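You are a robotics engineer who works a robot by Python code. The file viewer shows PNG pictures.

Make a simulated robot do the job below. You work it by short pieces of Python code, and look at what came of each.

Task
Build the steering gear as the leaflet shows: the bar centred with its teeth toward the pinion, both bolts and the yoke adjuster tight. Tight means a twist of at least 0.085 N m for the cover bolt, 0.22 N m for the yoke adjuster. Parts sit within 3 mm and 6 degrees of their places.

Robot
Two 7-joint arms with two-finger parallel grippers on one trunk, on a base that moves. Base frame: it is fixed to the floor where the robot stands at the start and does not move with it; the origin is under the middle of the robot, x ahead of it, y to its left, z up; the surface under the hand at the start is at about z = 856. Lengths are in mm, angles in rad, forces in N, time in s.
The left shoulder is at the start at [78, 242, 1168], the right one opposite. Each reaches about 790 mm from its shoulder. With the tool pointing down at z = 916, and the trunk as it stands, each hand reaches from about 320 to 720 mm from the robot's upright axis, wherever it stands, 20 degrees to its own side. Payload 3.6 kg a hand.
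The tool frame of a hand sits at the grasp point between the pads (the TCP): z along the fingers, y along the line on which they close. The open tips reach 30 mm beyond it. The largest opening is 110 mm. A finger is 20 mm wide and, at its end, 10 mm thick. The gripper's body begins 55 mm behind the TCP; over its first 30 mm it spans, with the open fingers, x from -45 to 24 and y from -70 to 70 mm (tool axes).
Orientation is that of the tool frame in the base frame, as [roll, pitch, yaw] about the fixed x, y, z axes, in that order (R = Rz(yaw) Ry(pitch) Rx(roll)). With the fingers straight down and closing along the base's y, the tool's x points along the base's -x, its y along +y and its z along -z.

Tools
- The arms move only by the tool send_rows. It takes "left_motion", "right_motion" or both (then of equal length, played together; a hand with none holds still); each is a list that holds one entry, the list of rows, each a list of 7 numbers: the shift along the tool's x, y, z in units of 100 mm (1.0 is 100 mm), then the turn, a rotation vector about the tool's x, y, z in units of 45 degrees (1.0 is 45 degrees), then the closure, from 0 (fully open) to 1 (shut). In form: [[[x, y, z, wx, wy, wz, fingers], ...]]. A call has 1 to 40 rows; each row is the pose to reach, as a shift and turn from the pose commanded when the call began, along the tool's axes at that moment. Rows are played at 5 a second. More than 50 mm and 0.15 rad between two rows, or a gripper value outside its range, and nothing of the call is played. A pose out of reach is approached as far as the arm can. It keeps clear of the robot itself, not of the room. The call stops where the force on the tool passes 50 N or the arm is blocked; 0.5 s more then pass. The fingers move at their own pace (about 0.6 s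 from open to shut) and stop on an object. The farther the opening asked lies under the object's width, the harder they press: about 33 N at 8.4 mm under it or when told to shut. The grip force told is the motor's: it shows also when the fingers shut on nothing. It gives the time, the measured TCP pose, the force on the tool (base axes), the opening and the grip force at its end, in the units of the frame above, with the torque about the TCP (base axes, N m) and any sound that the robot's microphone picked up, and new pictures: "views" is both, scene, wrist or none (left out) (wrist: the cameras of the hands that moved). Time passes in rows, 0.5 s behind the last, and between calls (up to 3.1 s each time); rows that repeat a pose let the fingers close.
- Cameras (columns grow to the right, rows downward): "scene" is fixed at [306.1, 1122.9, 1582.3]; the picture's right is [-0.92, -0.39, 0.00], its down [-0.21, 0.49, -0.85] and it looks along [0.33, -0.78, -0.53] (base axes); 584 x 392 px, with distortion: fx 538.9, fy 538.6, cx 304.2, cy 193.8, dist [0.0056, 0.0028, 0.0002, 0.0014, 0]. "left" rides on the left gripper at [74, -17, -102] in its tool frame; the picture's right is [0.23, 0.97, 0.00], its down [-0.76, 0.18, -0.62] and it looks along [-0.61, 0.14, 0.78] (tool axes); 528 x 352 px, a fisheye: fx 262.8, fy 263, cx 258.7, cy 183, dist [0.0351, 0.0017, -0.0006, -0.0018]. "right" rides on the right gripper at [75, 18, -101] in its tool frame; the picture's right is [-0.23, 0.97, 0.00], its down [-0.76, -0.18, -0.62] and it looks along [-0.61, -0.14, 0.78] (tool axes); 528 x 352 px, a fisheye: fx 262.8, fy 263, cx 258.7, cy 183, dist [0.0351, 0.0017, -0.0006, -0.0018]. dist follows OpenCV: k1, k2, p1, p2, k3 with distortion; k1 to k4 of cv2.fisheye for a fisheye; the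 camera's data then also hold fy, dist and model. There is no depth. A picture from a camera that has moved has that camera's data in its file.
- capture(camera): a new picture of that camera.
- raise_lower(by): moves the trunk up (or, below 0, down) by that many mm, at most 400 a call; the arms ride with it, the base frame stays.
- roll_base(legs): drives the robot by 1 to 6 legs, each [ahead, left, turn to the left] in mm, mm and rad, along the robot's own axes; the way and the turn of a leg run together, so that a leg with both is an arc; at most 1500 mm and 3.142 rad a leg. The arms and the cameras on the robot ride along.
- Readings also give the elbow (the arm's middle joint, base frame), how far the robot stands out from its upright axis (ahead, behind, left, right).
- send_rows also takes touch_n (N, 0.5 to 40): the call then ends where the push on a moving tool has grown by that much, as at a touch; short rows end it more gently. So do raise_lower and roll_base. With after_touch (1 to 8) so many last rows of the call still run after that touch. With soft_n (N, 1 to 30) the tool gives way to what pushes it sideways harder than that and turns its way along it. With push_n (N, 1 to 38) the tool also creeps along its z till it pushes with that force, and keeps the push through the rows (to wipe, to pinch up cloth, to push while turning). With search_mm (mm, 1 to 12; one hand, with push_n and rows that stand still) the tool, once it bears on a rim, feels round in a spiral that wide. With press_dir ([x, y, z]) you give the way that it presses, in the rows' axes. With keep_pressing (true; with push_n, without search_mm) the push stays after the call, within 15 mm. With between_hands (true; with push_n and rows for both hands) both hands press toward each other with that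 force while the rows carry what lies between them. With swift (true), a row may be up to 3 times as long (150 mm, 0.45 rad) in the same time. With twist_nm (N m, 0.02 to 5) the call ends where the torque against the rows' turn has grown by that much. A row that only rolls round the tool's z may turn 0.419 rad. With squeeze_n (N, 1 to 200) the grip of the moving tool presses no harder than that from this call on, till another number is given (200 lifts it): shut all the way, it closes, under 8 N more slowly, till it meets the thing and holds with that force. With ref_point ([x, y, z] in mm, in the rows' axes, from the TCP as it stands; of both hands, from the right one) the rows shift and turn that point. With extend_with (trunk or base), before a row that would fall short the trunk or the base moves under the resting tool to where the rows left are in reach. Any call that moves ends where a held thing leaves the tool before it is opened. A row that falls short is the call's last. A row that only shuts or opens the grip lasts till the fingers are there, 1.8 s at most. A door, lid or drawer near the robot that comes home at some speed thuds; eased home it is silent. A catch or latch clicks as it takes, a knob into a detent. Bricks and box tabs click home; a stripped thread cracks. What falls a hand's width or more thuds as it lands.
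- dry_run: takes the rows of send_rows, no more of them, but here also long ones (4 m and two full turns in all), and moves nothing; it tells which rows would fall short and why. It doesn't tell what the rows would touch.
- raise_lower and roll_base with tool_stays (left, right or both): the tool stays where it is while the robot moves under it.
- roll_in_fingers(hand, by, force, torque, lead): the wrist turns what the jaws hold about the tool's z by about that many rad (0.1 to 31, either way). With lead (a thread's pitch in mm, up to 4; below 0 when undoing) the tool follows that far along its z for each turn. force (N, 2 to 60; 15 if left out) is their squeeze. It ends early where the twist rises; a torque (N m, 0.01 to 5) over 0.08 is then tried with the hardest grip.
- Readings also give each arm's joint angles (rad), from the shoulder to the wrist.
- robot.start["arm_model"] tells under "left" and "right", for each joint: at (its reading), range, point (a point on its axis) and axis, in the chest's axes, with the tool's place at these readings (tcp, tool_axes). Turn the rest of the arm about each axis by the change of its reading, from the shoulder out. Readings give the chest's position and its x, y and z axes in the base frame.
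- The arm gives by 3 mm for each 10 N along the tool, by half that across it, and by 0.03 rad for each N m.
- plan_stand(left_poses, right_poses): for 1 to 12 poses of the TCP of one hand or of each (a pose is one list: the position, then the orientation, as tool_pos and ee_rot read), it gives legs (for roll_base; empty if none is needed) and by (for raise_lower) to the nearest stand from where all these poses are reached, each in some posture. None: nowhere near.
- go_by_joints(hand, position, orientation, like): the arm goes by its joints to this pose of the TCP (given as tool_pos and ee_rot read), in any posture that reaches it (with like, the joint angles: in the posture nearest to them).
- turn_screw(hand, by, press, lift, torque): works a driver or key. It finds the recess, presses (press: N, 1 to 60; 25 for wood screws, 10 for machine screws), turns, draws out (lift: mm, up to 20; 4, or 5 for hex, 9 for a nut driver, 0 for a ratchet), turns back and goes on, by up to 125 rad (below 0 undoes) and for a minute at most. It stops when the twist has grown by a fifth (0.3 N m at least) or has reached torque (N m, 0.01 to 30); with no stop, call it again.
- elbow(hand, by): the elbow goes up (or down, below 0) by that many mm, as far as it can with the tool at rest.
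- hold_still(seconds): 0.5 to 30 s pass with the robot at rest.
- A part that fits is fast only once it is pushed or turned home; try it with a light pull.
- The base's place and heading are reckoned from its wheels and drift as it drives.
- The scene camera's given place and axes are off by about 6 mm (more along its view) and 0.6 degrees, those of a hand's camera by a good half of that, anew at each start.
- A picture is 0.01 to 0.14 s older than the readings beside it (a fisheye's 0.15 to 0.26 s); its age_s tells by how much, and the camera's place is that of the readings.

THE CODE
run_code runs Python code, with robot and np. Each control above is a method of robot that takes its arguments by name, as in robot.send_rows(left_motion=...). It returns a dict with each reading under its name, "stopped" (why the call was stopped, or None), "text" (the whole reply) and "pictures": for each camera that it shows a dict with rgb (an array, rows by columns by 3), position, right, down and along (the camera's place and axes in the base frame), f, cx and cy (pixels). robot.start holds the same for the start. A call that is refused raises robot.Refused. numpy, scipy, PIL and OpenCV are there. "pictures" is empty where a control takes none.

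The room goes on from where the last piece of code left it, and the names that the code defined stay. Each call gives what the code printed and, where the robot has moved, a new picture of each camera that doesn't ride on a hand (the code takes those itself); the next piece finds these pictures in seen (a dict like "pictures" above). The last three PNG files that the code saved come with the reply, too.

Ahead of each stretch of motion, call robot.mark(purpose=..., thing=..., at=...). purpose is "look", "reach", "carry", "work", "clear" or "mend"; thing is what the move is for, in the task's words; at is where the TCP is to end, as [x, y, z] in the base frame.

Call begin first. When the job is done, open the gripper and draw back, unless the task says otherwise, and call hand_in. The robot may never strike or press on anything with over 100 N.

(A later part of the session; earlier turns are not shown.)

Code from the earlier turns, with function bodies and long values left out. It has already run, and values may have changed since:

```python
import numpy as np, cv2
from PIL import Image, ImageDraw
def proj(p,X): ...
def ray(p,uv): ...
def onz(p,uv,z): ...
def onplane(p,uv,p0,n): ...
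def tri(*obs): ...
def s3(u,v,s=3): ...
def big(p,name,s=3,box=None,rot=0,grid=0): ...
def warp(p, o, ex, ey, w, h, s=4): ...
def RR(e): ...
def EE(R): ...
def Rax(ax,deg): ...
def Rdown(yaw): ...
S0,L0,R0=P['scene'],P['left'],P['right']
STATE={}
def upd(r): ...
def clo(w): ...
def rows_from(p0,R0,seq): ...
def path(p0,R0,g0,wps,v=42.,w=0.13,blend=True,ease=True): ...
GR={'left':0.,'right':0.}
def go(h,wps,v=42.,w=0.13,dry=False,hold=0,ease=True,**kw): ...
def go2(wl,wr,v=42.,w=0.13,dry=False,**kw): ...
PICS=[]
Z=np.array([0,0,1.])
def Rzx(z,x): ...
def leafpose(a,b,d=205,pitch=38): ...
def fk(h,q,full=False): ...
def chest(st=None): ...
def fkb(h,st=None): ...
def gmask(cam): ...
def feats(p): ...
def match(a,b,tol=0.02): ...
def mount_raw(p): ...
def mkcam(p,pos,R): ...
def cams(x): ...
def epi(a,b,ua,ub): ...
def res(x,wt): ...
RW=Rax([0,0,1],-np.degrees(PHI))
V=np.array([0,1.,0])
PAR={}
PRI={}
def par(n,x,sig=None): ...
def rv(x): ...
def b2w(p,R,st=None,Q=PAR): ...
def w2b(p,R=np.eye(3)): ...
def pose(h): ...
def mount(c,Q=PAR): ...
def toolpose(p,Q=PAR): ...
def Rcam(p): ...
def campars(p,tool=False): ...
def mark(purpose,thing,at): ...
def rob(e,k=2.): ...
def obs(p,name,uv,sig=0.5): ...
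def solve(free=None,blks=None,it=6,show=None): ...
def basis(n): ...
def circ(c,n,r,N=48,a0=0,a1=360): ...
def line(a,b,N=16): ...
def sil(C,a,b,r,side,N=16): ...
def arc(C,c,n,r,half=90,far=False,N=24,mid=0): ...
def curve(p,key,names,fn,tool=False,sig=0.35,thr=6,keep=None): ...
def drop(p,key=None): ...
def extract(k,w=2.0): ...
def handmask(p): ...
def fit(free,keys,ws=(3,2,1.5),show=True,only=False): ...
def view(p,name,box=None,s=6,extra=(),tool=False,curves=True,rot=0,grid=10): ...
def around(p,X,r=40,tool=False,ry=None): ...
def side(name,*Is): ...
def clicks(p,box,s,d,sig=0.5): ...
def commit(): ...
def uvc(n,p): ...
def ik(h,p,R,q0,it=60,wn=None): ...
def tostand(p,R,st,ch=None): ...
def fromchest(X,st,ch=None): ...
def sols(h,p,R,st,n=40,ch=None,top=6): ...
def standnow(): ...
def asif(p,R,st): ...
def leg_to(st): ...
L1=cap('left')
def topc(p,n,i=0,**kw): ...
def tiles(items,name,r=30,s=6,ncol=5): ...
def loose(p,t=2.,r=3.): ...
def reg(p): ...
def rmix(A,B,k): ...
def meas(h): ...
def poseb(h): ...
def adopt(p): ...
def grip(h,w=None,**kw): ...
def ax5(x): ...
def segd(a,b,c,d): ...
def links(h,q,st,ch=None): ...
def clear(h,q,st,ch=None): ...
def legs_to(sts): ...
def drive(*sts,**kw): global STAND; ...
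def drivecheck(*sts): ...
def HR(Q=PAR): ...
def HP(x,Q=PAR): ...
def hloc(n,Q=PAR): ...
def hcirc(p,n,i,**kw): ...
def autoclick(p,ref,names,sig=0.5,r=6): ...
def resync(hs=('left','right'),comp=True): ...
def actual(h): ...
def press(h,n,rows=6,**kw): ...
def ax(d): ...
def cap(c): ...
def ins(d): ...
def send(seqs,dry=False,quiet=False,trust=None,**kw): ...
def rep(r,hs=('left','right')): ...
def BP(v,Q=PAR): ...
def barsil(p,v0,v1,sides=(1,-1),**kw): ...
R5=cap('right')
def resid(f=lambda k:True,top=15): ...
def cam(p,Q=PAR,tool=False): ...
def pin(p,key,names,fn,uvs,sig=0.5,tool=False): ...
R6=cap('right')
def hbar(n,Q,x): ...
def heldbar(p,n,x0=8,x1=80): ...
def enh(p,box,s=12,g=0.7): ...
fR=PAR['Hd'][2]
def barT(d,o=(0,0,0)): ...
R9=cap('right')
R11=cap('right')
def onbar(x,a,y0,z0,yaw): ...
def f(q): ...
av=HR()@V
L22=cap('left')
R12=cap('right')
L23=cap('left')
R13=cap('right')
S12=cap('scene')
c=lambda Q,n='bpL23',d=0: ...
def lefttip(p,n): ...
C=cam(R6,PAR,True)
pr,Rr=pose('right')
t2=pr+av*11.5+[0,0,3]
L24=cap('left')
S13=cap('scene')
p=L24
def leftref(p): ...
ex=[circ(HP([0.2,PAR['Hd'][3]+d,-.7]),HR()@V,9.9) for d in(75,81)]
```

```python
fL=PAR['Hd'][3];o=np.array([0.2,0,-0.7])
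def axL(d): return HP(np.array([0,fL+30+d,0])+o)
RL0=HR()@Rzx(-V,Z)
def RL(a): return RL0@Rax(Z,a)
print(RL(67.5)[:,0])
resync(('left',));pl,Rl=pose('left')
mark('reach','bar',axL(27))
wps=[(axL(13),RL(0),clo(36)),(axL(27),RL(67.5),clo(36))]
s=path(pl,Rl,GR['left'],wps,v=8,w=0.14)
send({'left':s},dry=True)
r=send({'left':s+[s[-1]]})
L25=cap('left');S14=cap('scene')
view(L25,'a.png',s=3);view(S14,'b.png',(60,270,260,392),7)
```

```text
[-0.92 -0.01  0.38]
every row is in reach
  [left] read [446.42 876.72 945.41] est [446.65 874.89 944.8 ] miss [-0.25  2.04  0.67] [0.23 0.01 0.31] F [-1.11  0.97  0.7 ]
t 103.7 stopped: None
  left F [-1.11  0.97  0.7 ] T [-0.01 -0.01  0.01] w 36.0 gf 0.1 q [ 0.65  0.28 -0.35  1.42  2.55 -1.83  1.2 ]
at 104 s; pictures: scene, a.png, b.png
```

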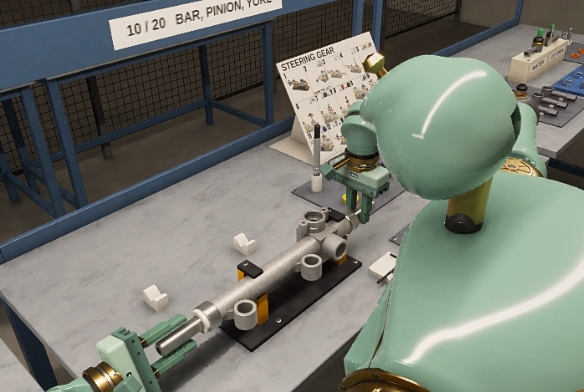

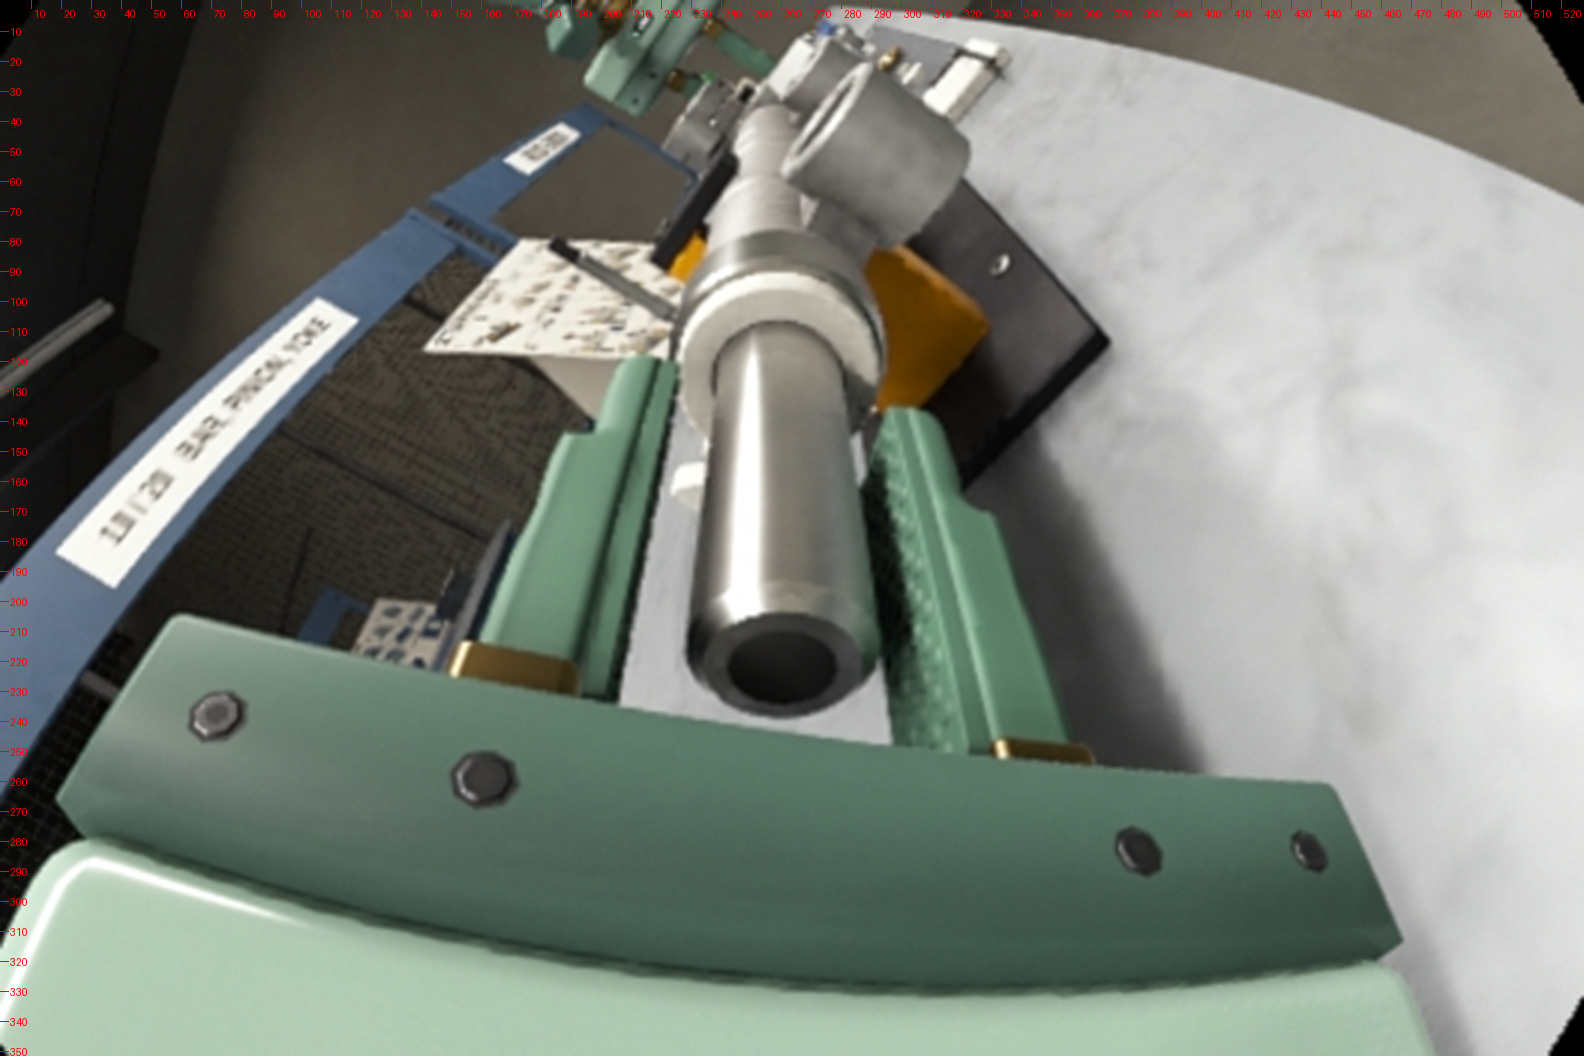

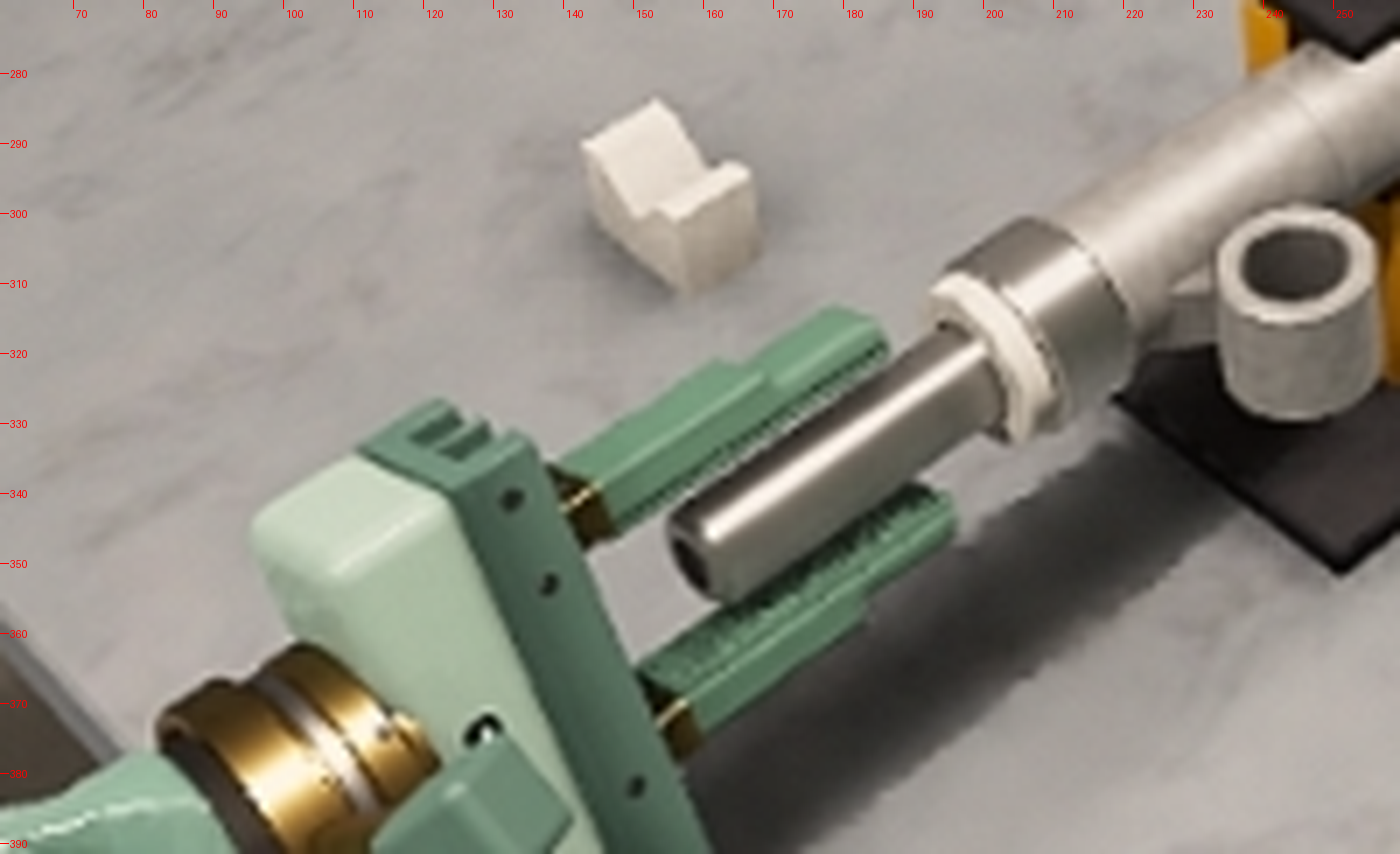

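```python
p=L25;loose(p,2,3)
def bushface(p,n):
    par(n,[0.1,8,-.6],[.5,1.5,.5])
    c=lambda Q,d=0:HP(Q[n]+[0,Q['Hd'][3]-d,0],Q)
    curve(p,'face',['H','Hd',n,'bD'],lambda Q,C:arc(C,c(Q),HR(Q)@V,Q['bD'][0],110),thr=4)
    curve(p,'fl',['H','Hd',n,'bD'],lambda Q,C:arc(C,c(Q,Q['bD'][2]),HR(Q)@V,Q['bD'][3],45))
bushface(p,'bp25b');leftref(p)
clicks(p,(0,0),3,dict(psNL=(1003,264),pcNL=(1110,342)),0.7);commit()
par('tip25',[0.2,84,-0.7],[.5,4,.5]);lefttip(p,'tip25')
fit(['e%d'%p['id'],'bp25b','tip25'],lambda k:k[0]==p['id'],(4,3,2,1.5),show=['e%d'%p['id'],'bp25b','tip25'])
view(p,'a.png',(200,10,340,250),5)
t_,R_=toolpose(p);print('tip in tool',R_.T@(HP(PAR['tip25']+[0,PAR['Hd'][3],0])-t_))
```

```text
cost 62 n 200 last step 0.01
  e57 [ 0.03 -1.34  0.92  3.17 -2.46  3.05] +- [0.24 0.76 0.21 1.68 2.29 2.  ]
  bp25b [-0.09  8.63 -0.52] +- [0.25 0.86 0.21]
  tip25 [ 0.58 82.37 -1.35] +- [0.31 0.77 0.24]
tip in tool [ -1.12   1.42 -26.51]
at 104 s; pictures: a.png
```

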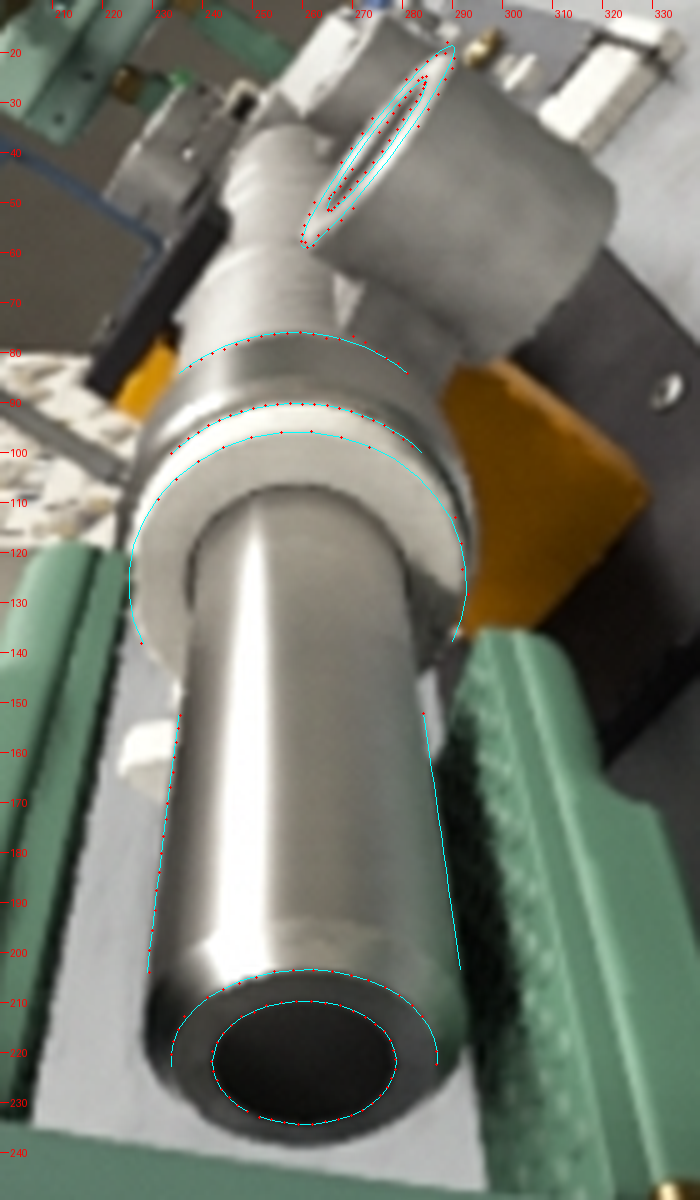

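```python
adopt(L25);pl,Rl=pose('left');pl=pl+Rl@np.array([-0.9,1.1,0])
mark('reach','bar',pl)
r=send({'left':[(pl,Rl,clo(36)),(pl,Rl,1.)]})
print(mount('right')[0])
Rv=HR()@Rdown(-90)
tv=HP([19+24,22,0]);tv=tv-Rv@mount('right')[0];tv[2]=1020
pr,Rr=pose('right');pa=actual('right')[0]
mark('clear','bar',tv)
s=[(pa,Rr,clo(44))]+path(pa,Rr,clo(44),[([pa[0],pa[1]+3,1015],Rv,None),(tv,Rv,None)],v=28)
r=send({'right':s})
print(tv,'left',RW@STATE['left_force'],RW@STATE['left_torque'],STATE['left_width'])
R14=cap('right');L26=cap('left')
view(R14,'a.png',s=3,extra=[circ(PAR['tower'],Z,17.7)])
```

```text
[left] read [446.65 875.85 944.21] est [447.06 873.79 944.34] miss [-0.45  2.29 -0.15] [0.   0.15 0.07] F [-0.77 -0.51  0.4 ]
t 104.4 stopped: None
  left F [-0.77 -0.51  0.4 ] T [-0.07  0.02  0.06] w 24.2 gf 33.1 q [ 0.65  0.28 -0.35  1.42  2.55 -1.83  1.2 ]
[  73.68   17.21 -107.58]
  [right] read [ 478.63  469.31 1020.77] est [ 478.08  471.19 1020.23] miss [ 0.78 -2.69  0.77] [-0.05 -0.16  0.14] F [0.  0.  0.1]
t 106.8 stopped: None
  right F [0.  0.  0.1] T [0.01 0.01 0.  ] w 44.3 gf 0.0 q [ 1.92  1.29 -1.61  2.12 -2.14  2.04 -1.18]
[ 477.84  472.   1020.  ] left [-1.65 -2.98  0.2 ] [-0.08  0.02  0.03] 24.5
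at 107 s; pictures: scene, a.png
```

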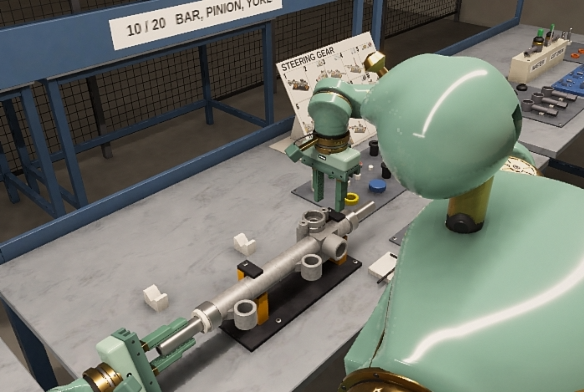

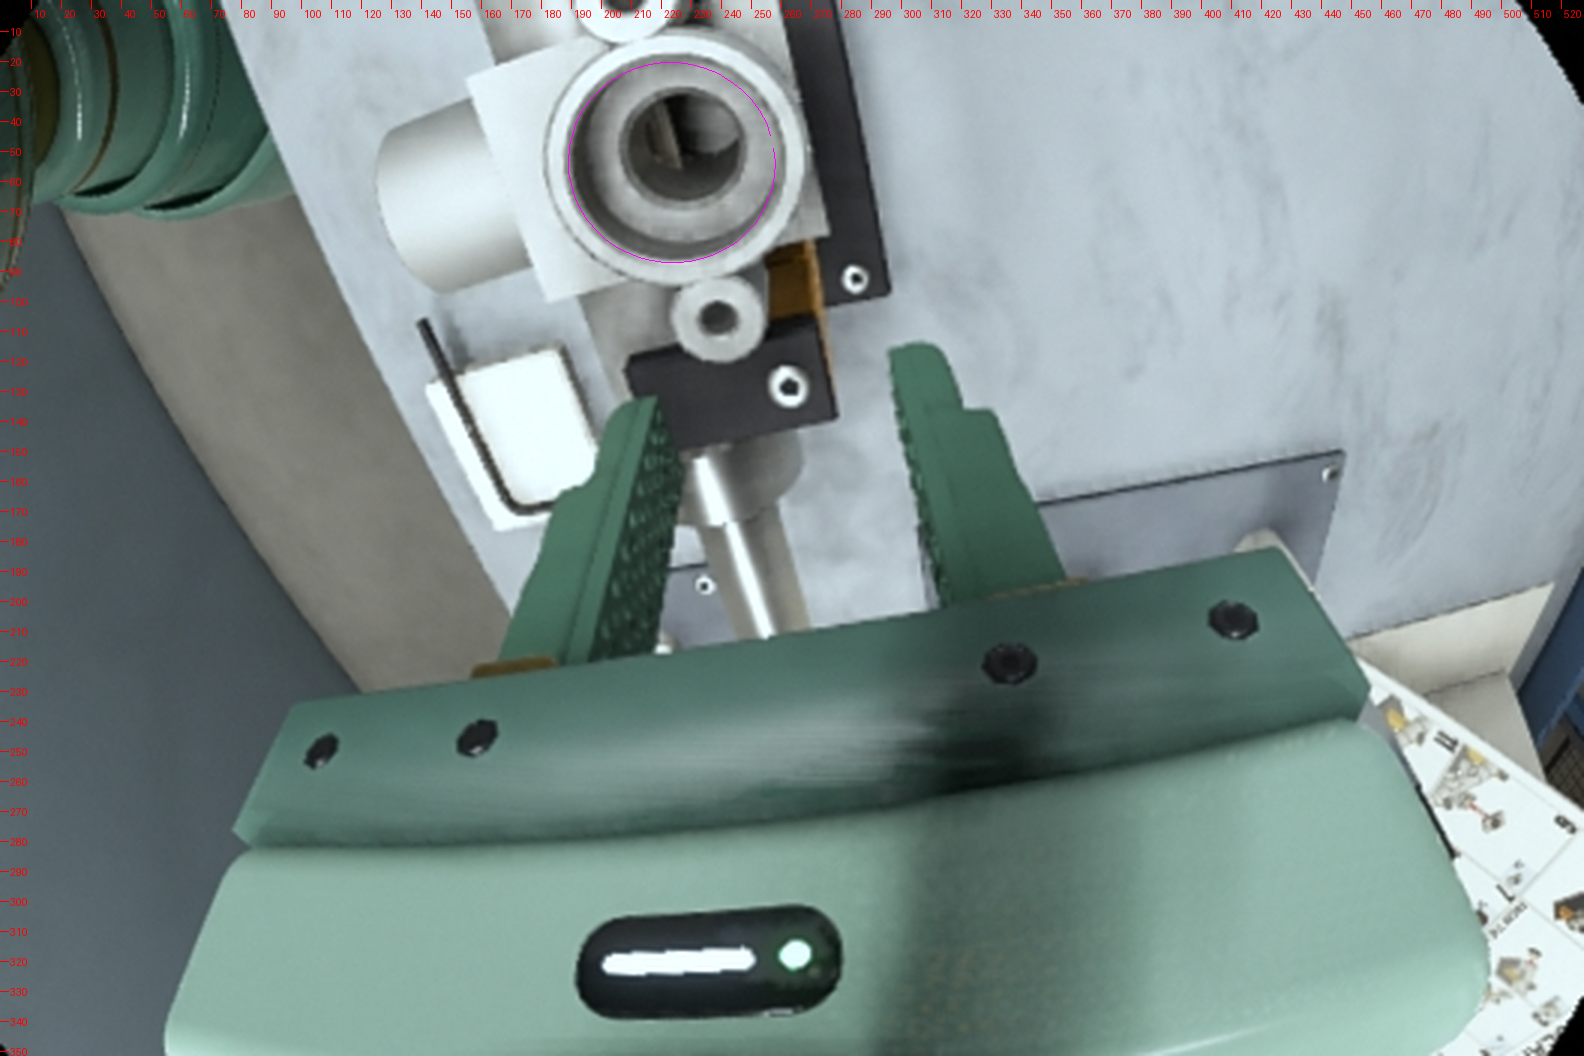

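```python
pl,Rl=pose('left')
tl_=axL(27);tl_=np.array([tl_[0],pl[1]-1.0,tl_[2]-0.2])
print(pl,tl_)
mark('work','bar',tl_)
r=go('left',[(tl_,Rl@Rax(Z,-101),None)],w=0.13,hold=1)
R15=cap('right');L27=cap('left');S15=cap('scene')
side('a.png',enh(R14,(195,20,260,80),14,0.6),enh(R15,(195,20,260,80),14,0.6))
view(L27,'b.png',(170,10,380,260),5)
```

```text
[447.06 873.79 944.34] [446.68 872.79 944.53]
  [left] read [446.44 874.7  944.41] est [446.66 872.98 944.52] miss [-0.23  1.91 -0.13] [-0.28 -0.12 -0.14] F [-0.4  -0.36 -0.4 ]
t 110.6 stopped: None
  left F [-0.4  -0.36 -0.4 ] T [-0.18 -0.07  0.24] w 24.5 gf 32.5 q [ 0.83  0.53 -0.8   1.42  2.79 -1.47  2.62]
at 111 s; pictures: scene, a.png, b.png
```

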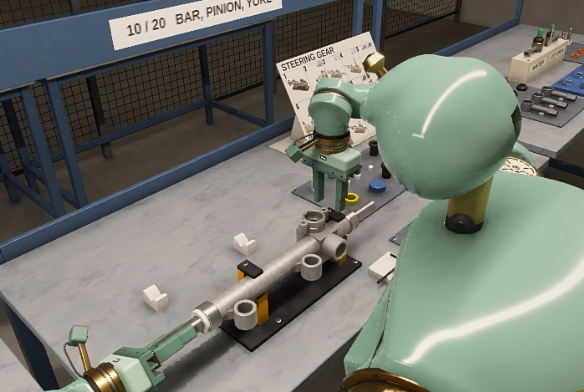

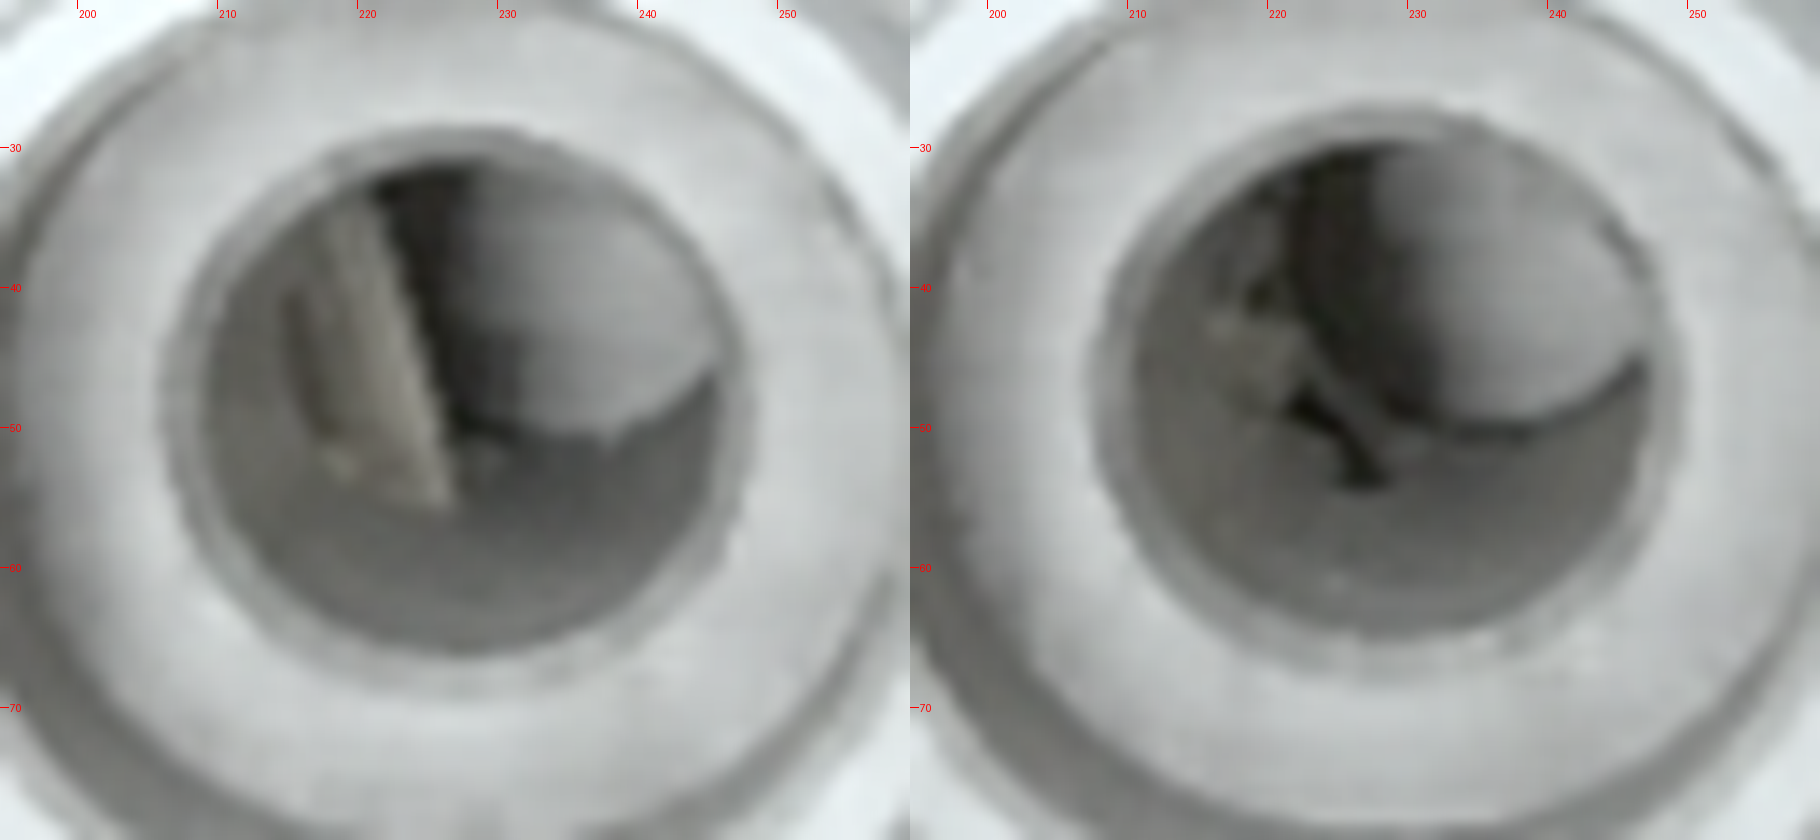

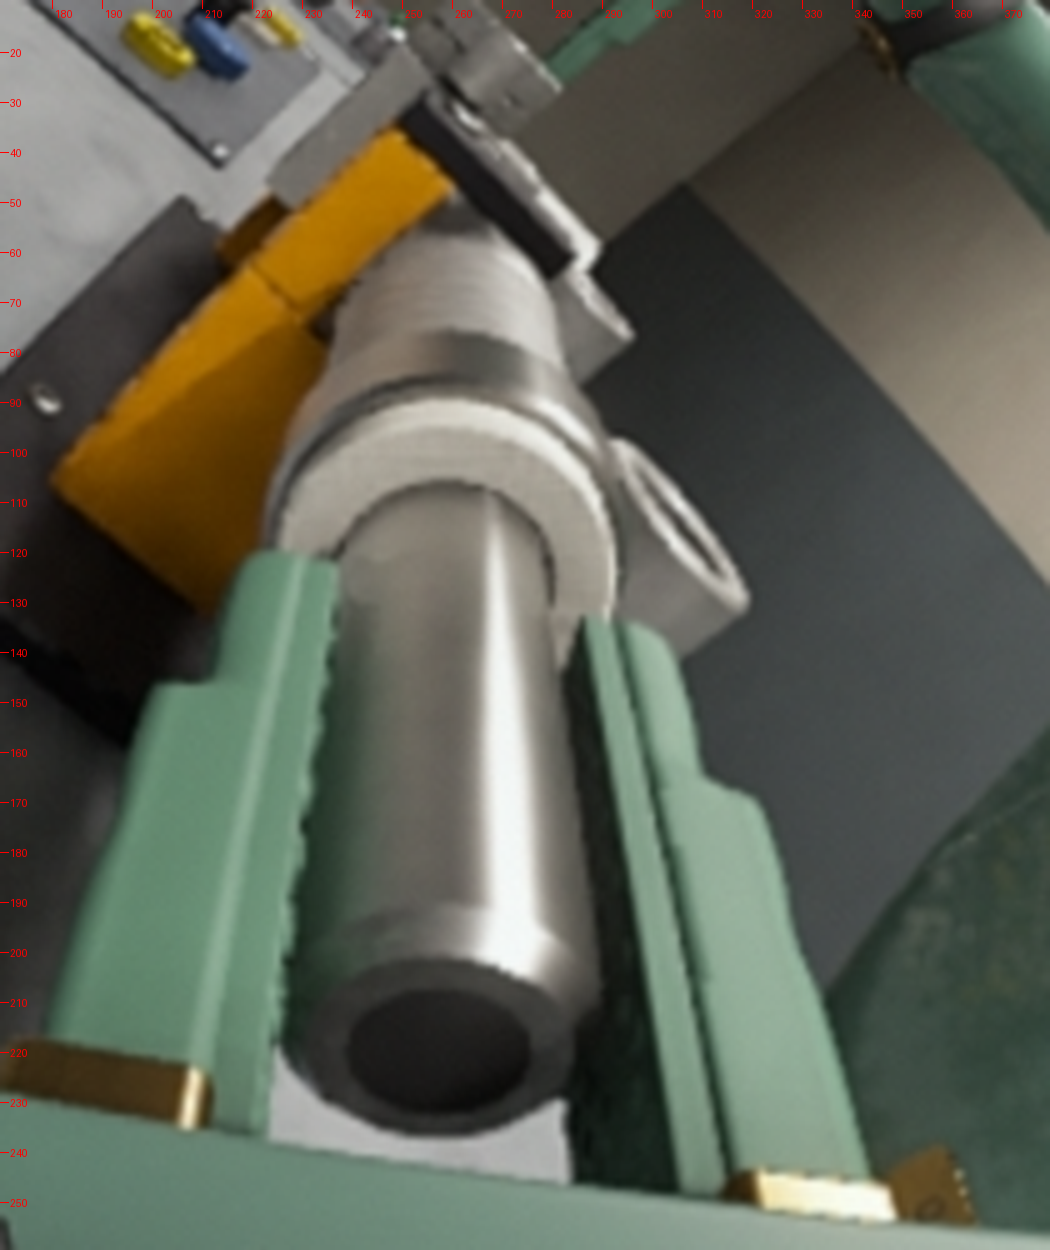

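```python
par('seat',[12,11.5,10.5,17.3],[4,2,2,1]) # depth, chamfer r, neck r, bore r
par('rhole',[3.2,8],[1,1])
for p in(R14,R15):
    loose(p,1.5,3)
    clicks(p,(0,0),3,dict(holeR=(718,318),csR=(790,386),psFR=(855,278),keyL=(423,320),t2sFL=(704,584)) if p is R14 else {},0.6)
autoclick(R15,R14,'holeR csR psFR keyL t2sFL'.split());commit()
solve(['e%d'%R14['id'],'e%d'%R15['id']])
for p in(R14,R15):
    for i in(0,1): topc(p,'tower',i)
    curve(p,'neck',['tower','seat'],lambda Q,C:circ(Q['tower']-[0,0,Q['seat'][0]],Z,Q['seat'][1]))
    curve(p,'seat',['tower','seat'],lambda Q,C:arc(C,Q['tower']-[0,0,Q['seat'][0]],Z,Q['seat'][3],60,far=True))
    for i in(0,1): curve(p,'holeR%d'%i,['holeR','rhole'],lambda Q,C,i=i:circ(Q['holeR'],Z,Q['rhole'][i],24))
ids=(R14['id'],R15['id'])
fit(['seat','rhole']+['e%d'%i for i in ids],lambda k:k[0] in ids,(3,2),show=None)
fit(None,lambda k:k[0] in ids,(2,1.5),show=['seat','rhole','rtower','H','Hd','mright','e%d'%R15['id']])
view(R15,'a.png',(170,0,290,130),9)
def teeth(roll,dv=0,ks=range(10,16)):
    out=[]
    for k in ks:
        v=-80+6.7+5.97*k+dv
        f=lambda a,v:HP([12.43*np.sin(np.radians(a)),v,-0.5+12.43*np.cos(np.radians(a))])
        out.append(np.array([f(roll-63,v-2.2),f(roll-41.8,v-.9),f(roll+41.8,v-.9),f(roll+41.8,v+.9),f(roll-41.8,v+.9),f(roll-63,v+2.2),f(roll-41.8,v+.9),f(roll-41.8,v-.9)]))
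    return out
def enh2(p,box,s,extra=(),lo=10,hi=110):
    q=dict(p);q['rgb']=np.clip((p['rgb'].astype(float)-lo)/(hi-lo)*255,0,255).astype(np.uint8);q['id']=p['id']
    return view(q,'tmp.jpg',box,s,extra=extra,curves=False,grid=5)
bx=(208,26,238,60)
side('b.png',enh2(R15,bx,15),*[enh2(R15,bx,15,teeth(a)) for a in(80,90,100)])
```

```text
holeR [ 1.48 -1.3 ]; csR [ 1.33 -1.1 ]; psFR [ 0.76 -0.71]; keyL [ 0.33 -0.94]; t2sFL [ 0.55 -0.37]; cost 1880 n 7456 last step 0.01
  seat [13.18 11.96 10.5  18.16] +- [0.28 0.05 2.   0.1 ]
  rhole [3.56 8.71] +- [0.07 0.06]
  rtower [21.98 17.8 ] +- [0.07 0.06]
  H [451.76 523.55 945.42  13.17] +- [0.69 0.61 0.6  1.57]
  Hd [ 18.93  46.34 -95.44 294.46 -50.56 -41.83  14.63  74.95 238.93  30.14] +- [0.2  0.29 0.34 0.58 0.32 0.16 0.21 0.23 0.48 0.14]
  mright [ 1.26  5.9  -5.09 -2.95 -2.33 -2.71 -1.47  0.1  -0.17  0.56  0.25] +- [0.31 0.37 0.75 2.19 2.49 1.14 1.77 0.68 0.55 1.33 0.75]
  e61 [-0.66  1.36  0.25  0.02  0.16  1.15] +- [0.36 0.41 0.51 2.   2.08 1.95]
at 111 s; pictures: a.png, b.png
```

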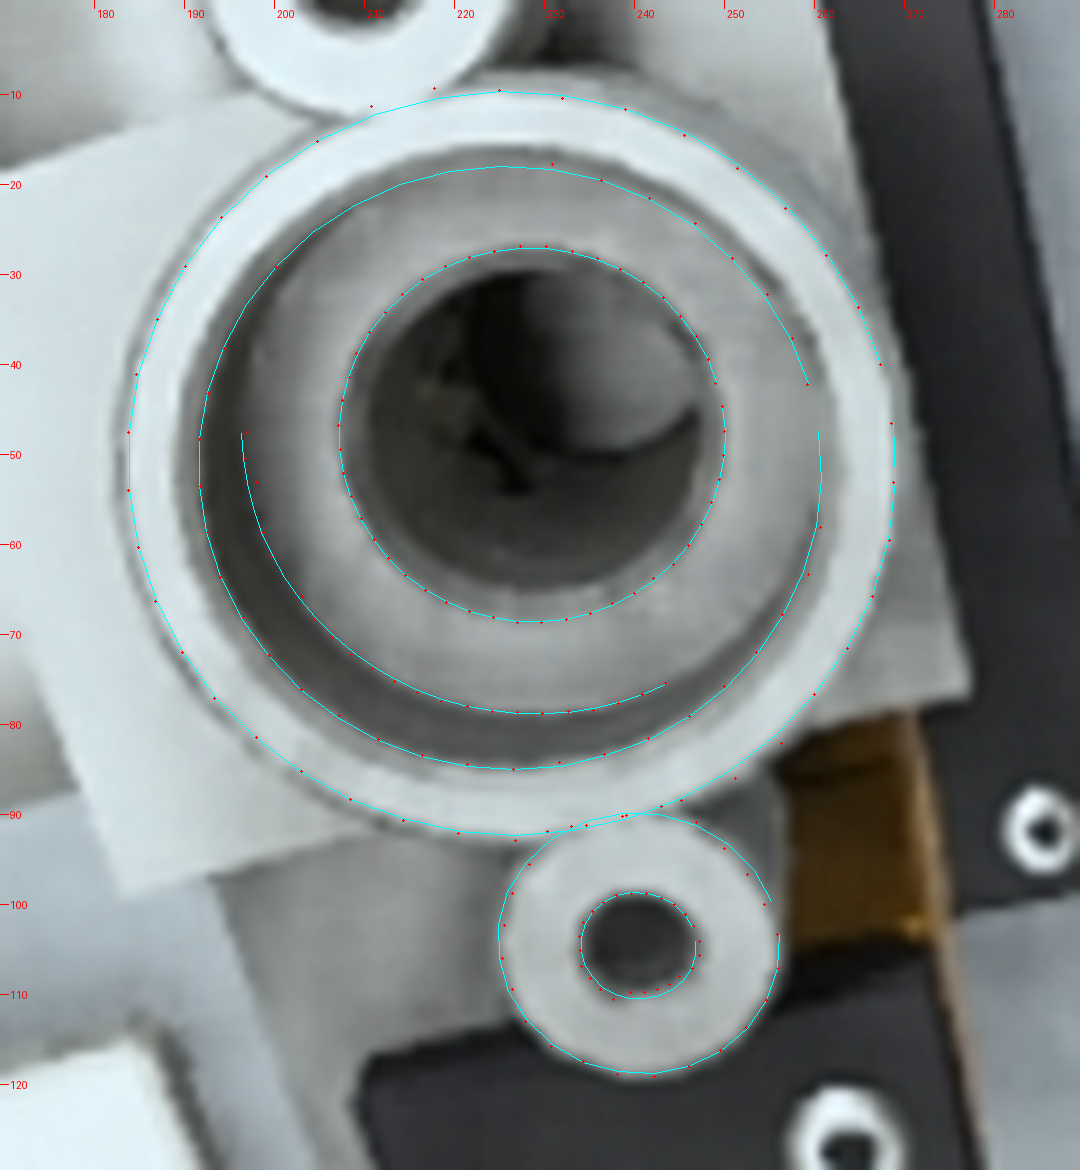

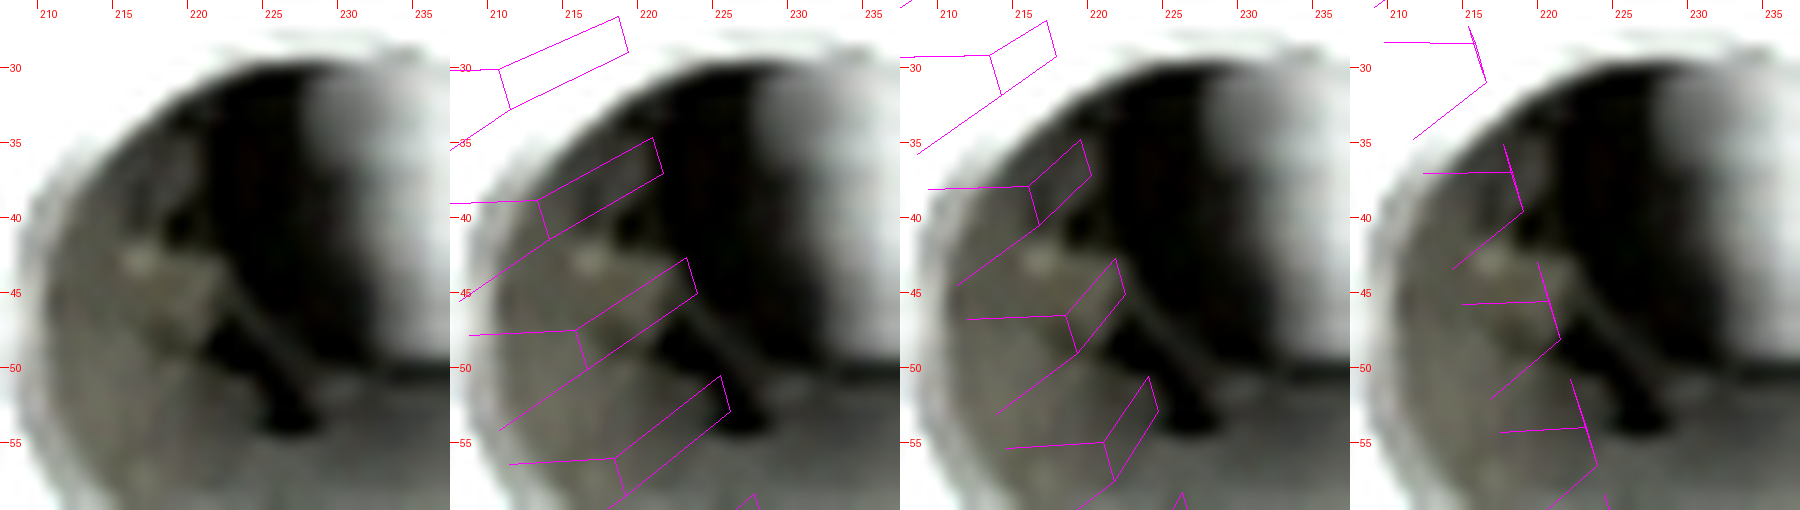

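```python
p=L27;loose(p,2,3)
bushface(p,'bp27b');leftref(p)
clicks(p,(170,10),5,dict(psFL=(46,400),t1sNL=(220,152)),0.7);commit()
par('tip27',[0.2,80.5,-0.7],[.5,4,.5]);lefttip(p,'tip27');drop(p,'tsil')
solve(['e%d'%p['id']])
fit(['e%d'%p['id'],'bp27b','tip27'],lambda k:k[0]==p['id'],(4,3,2,1.5),show=['e%d'%p['id'],'bp27b','tip27'])
I1=view(p,'tmp.jpg',(200,60,340,250),5)
vL=PAR['Hd'][3]+PAR['tip27'][1];print('left tip at',vL)
ex=[circ(HP([0,375.2,-.6]),V,9.9),circ(HP([0,375.2-550+5,-.6]),V,12.4),circ(HP([0,375.2-550,-.6]),V,9.9)]
side('a.png',I1,view(S15,'tmp.jpg',(345,185,390,230),16,extra=ex),view(S15,'tmp.jpg',(345,185,390,230),16))
side('b.png',enh2(R14,bx,20,[sil(cam(R14),HP([0,-12,-.5]),HP([0,12,-.5]),12.43,s) for s in(1,-1)],10,140),enh2(R15,bx,20,teeth(85)),enh2(R15,bx,20,teeth(92)))
```

```text
cost 61 n 168 last step 0.01
  e62 [-0.11  0.09 -0.41 -0.08 -2.66  1.03] +- [0.27 0.88 0.23 1.78 2.35 1.89]
  bp27b [ 0.09  8.48 -0.51] +- [0.29 0.98 0.25]
  tip27 [-0.15 82.32 -0.92] +- [0.33 0.85 0.31]
left tip at 376.78239059207004
at 111 s; pictures: b.png
```

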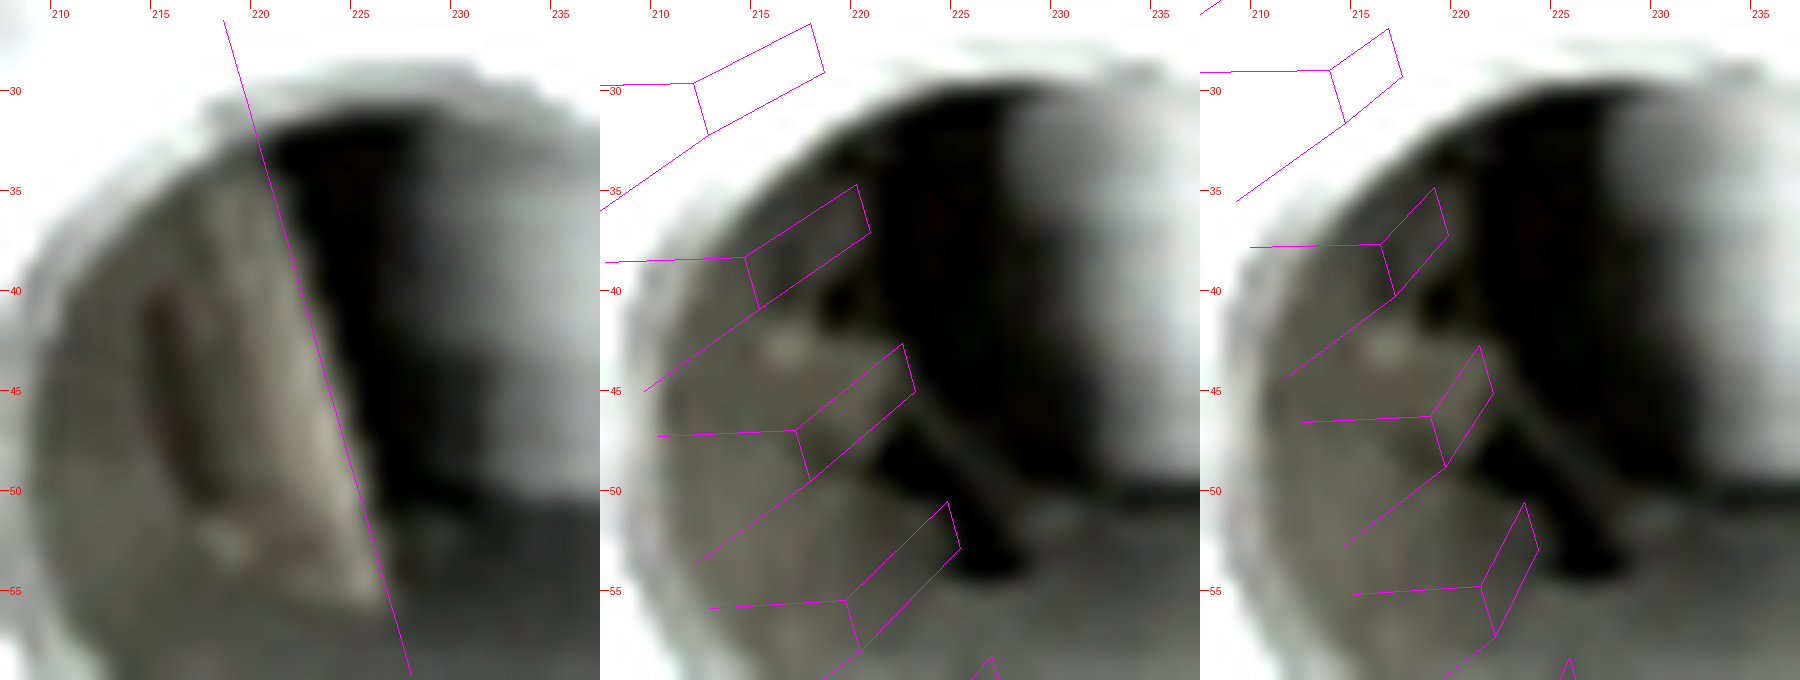

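```python
ex=[circ(HP([0,376.3-550+5,-.6]),V,12.4),circ(HP([0,376.3-550,-.6]),V,9.9)]
side('c.png',view(S15,'tmp.jpg',(345,185,390,230),16,extra=ex),view(S15,'tmp.jpg',(345,185,390,230),16))
view(L27,'d.png',(200,60,340,250),5)
```

```text
at 111 s; pictures: c.png, d.png
```

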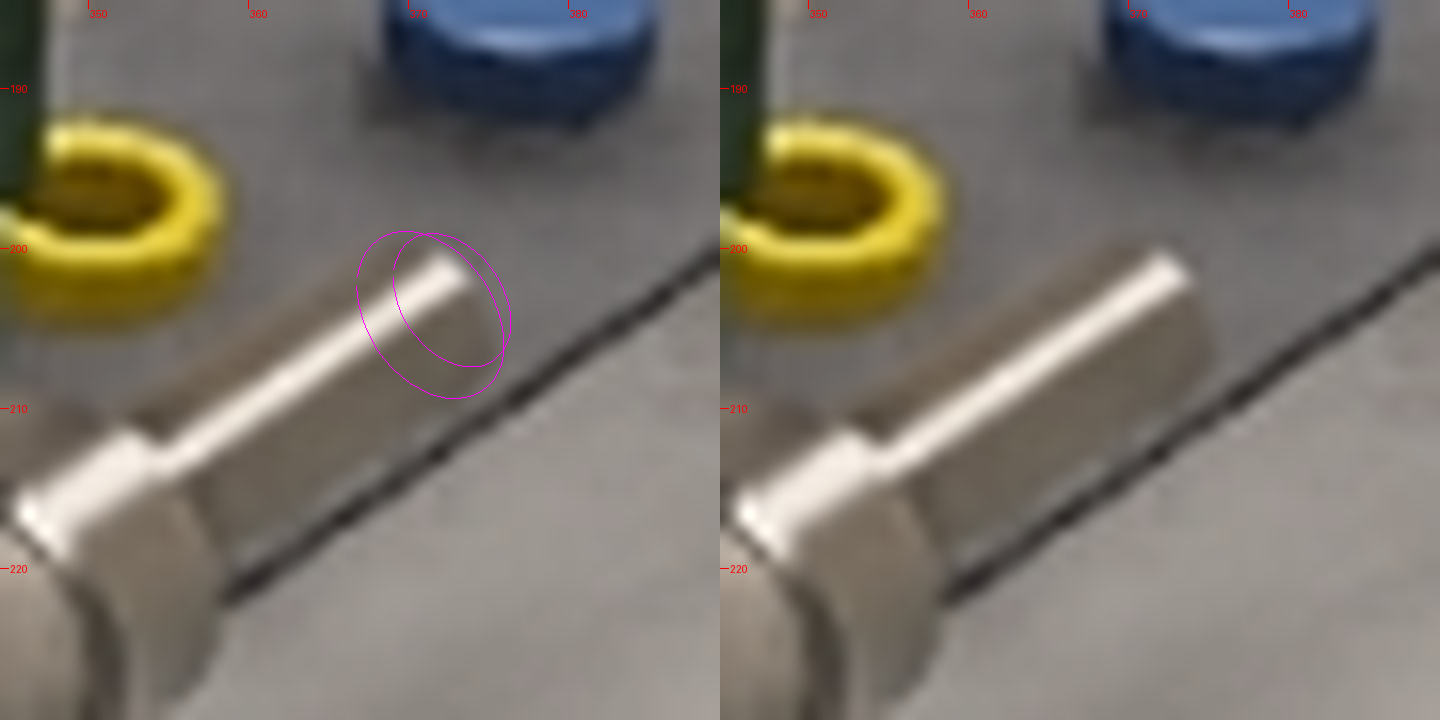

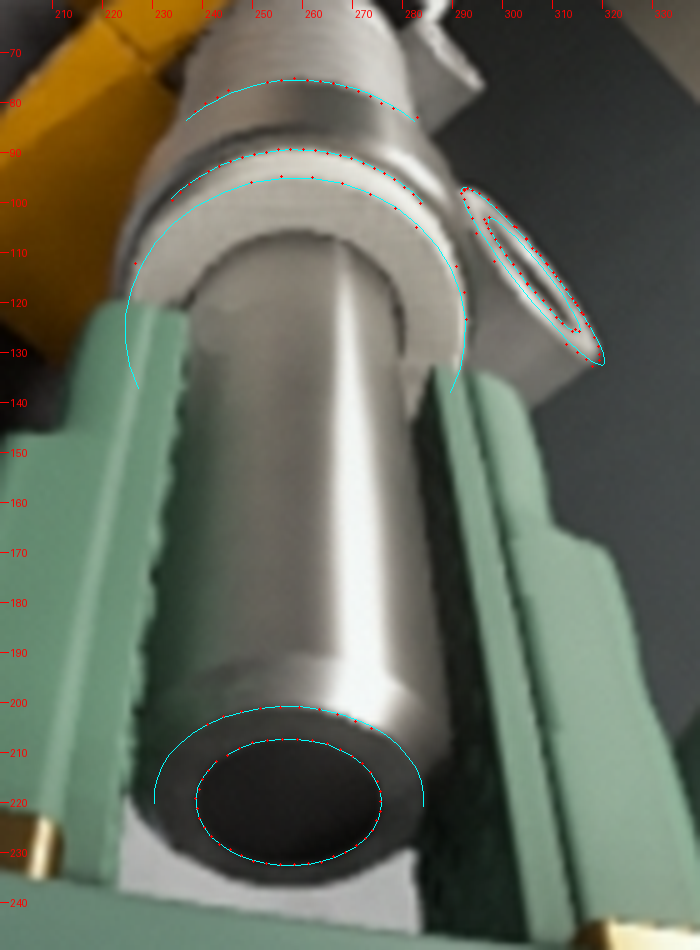

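```python
S16=cap('scene');R16=cap('right');L28=cap('left')
big(S16,'a.png',3)
side('b.png',big(L28,'tmp.jpg',1.8),big(R16,'tmp.jpg',1.8))
Is=[big(PICS[i],'tmp.jpg',1) for i in (1,2,3,4,5,6,7,8,9,10,11,13)]
O=Image.new('RGB',(528*4,352*3))
for i,I in enumerate(Is):
    ImageDraw.Draw(I).text((5,5),str((1,2,3,4,5,6,7,8,9,10,11,13)[i]),fill=(255,0,0));O.paste(I,(i%4*528,i//4*352))
O.save('c.png')
```

```text
at 111 s; pictures: a.png, b.png
```

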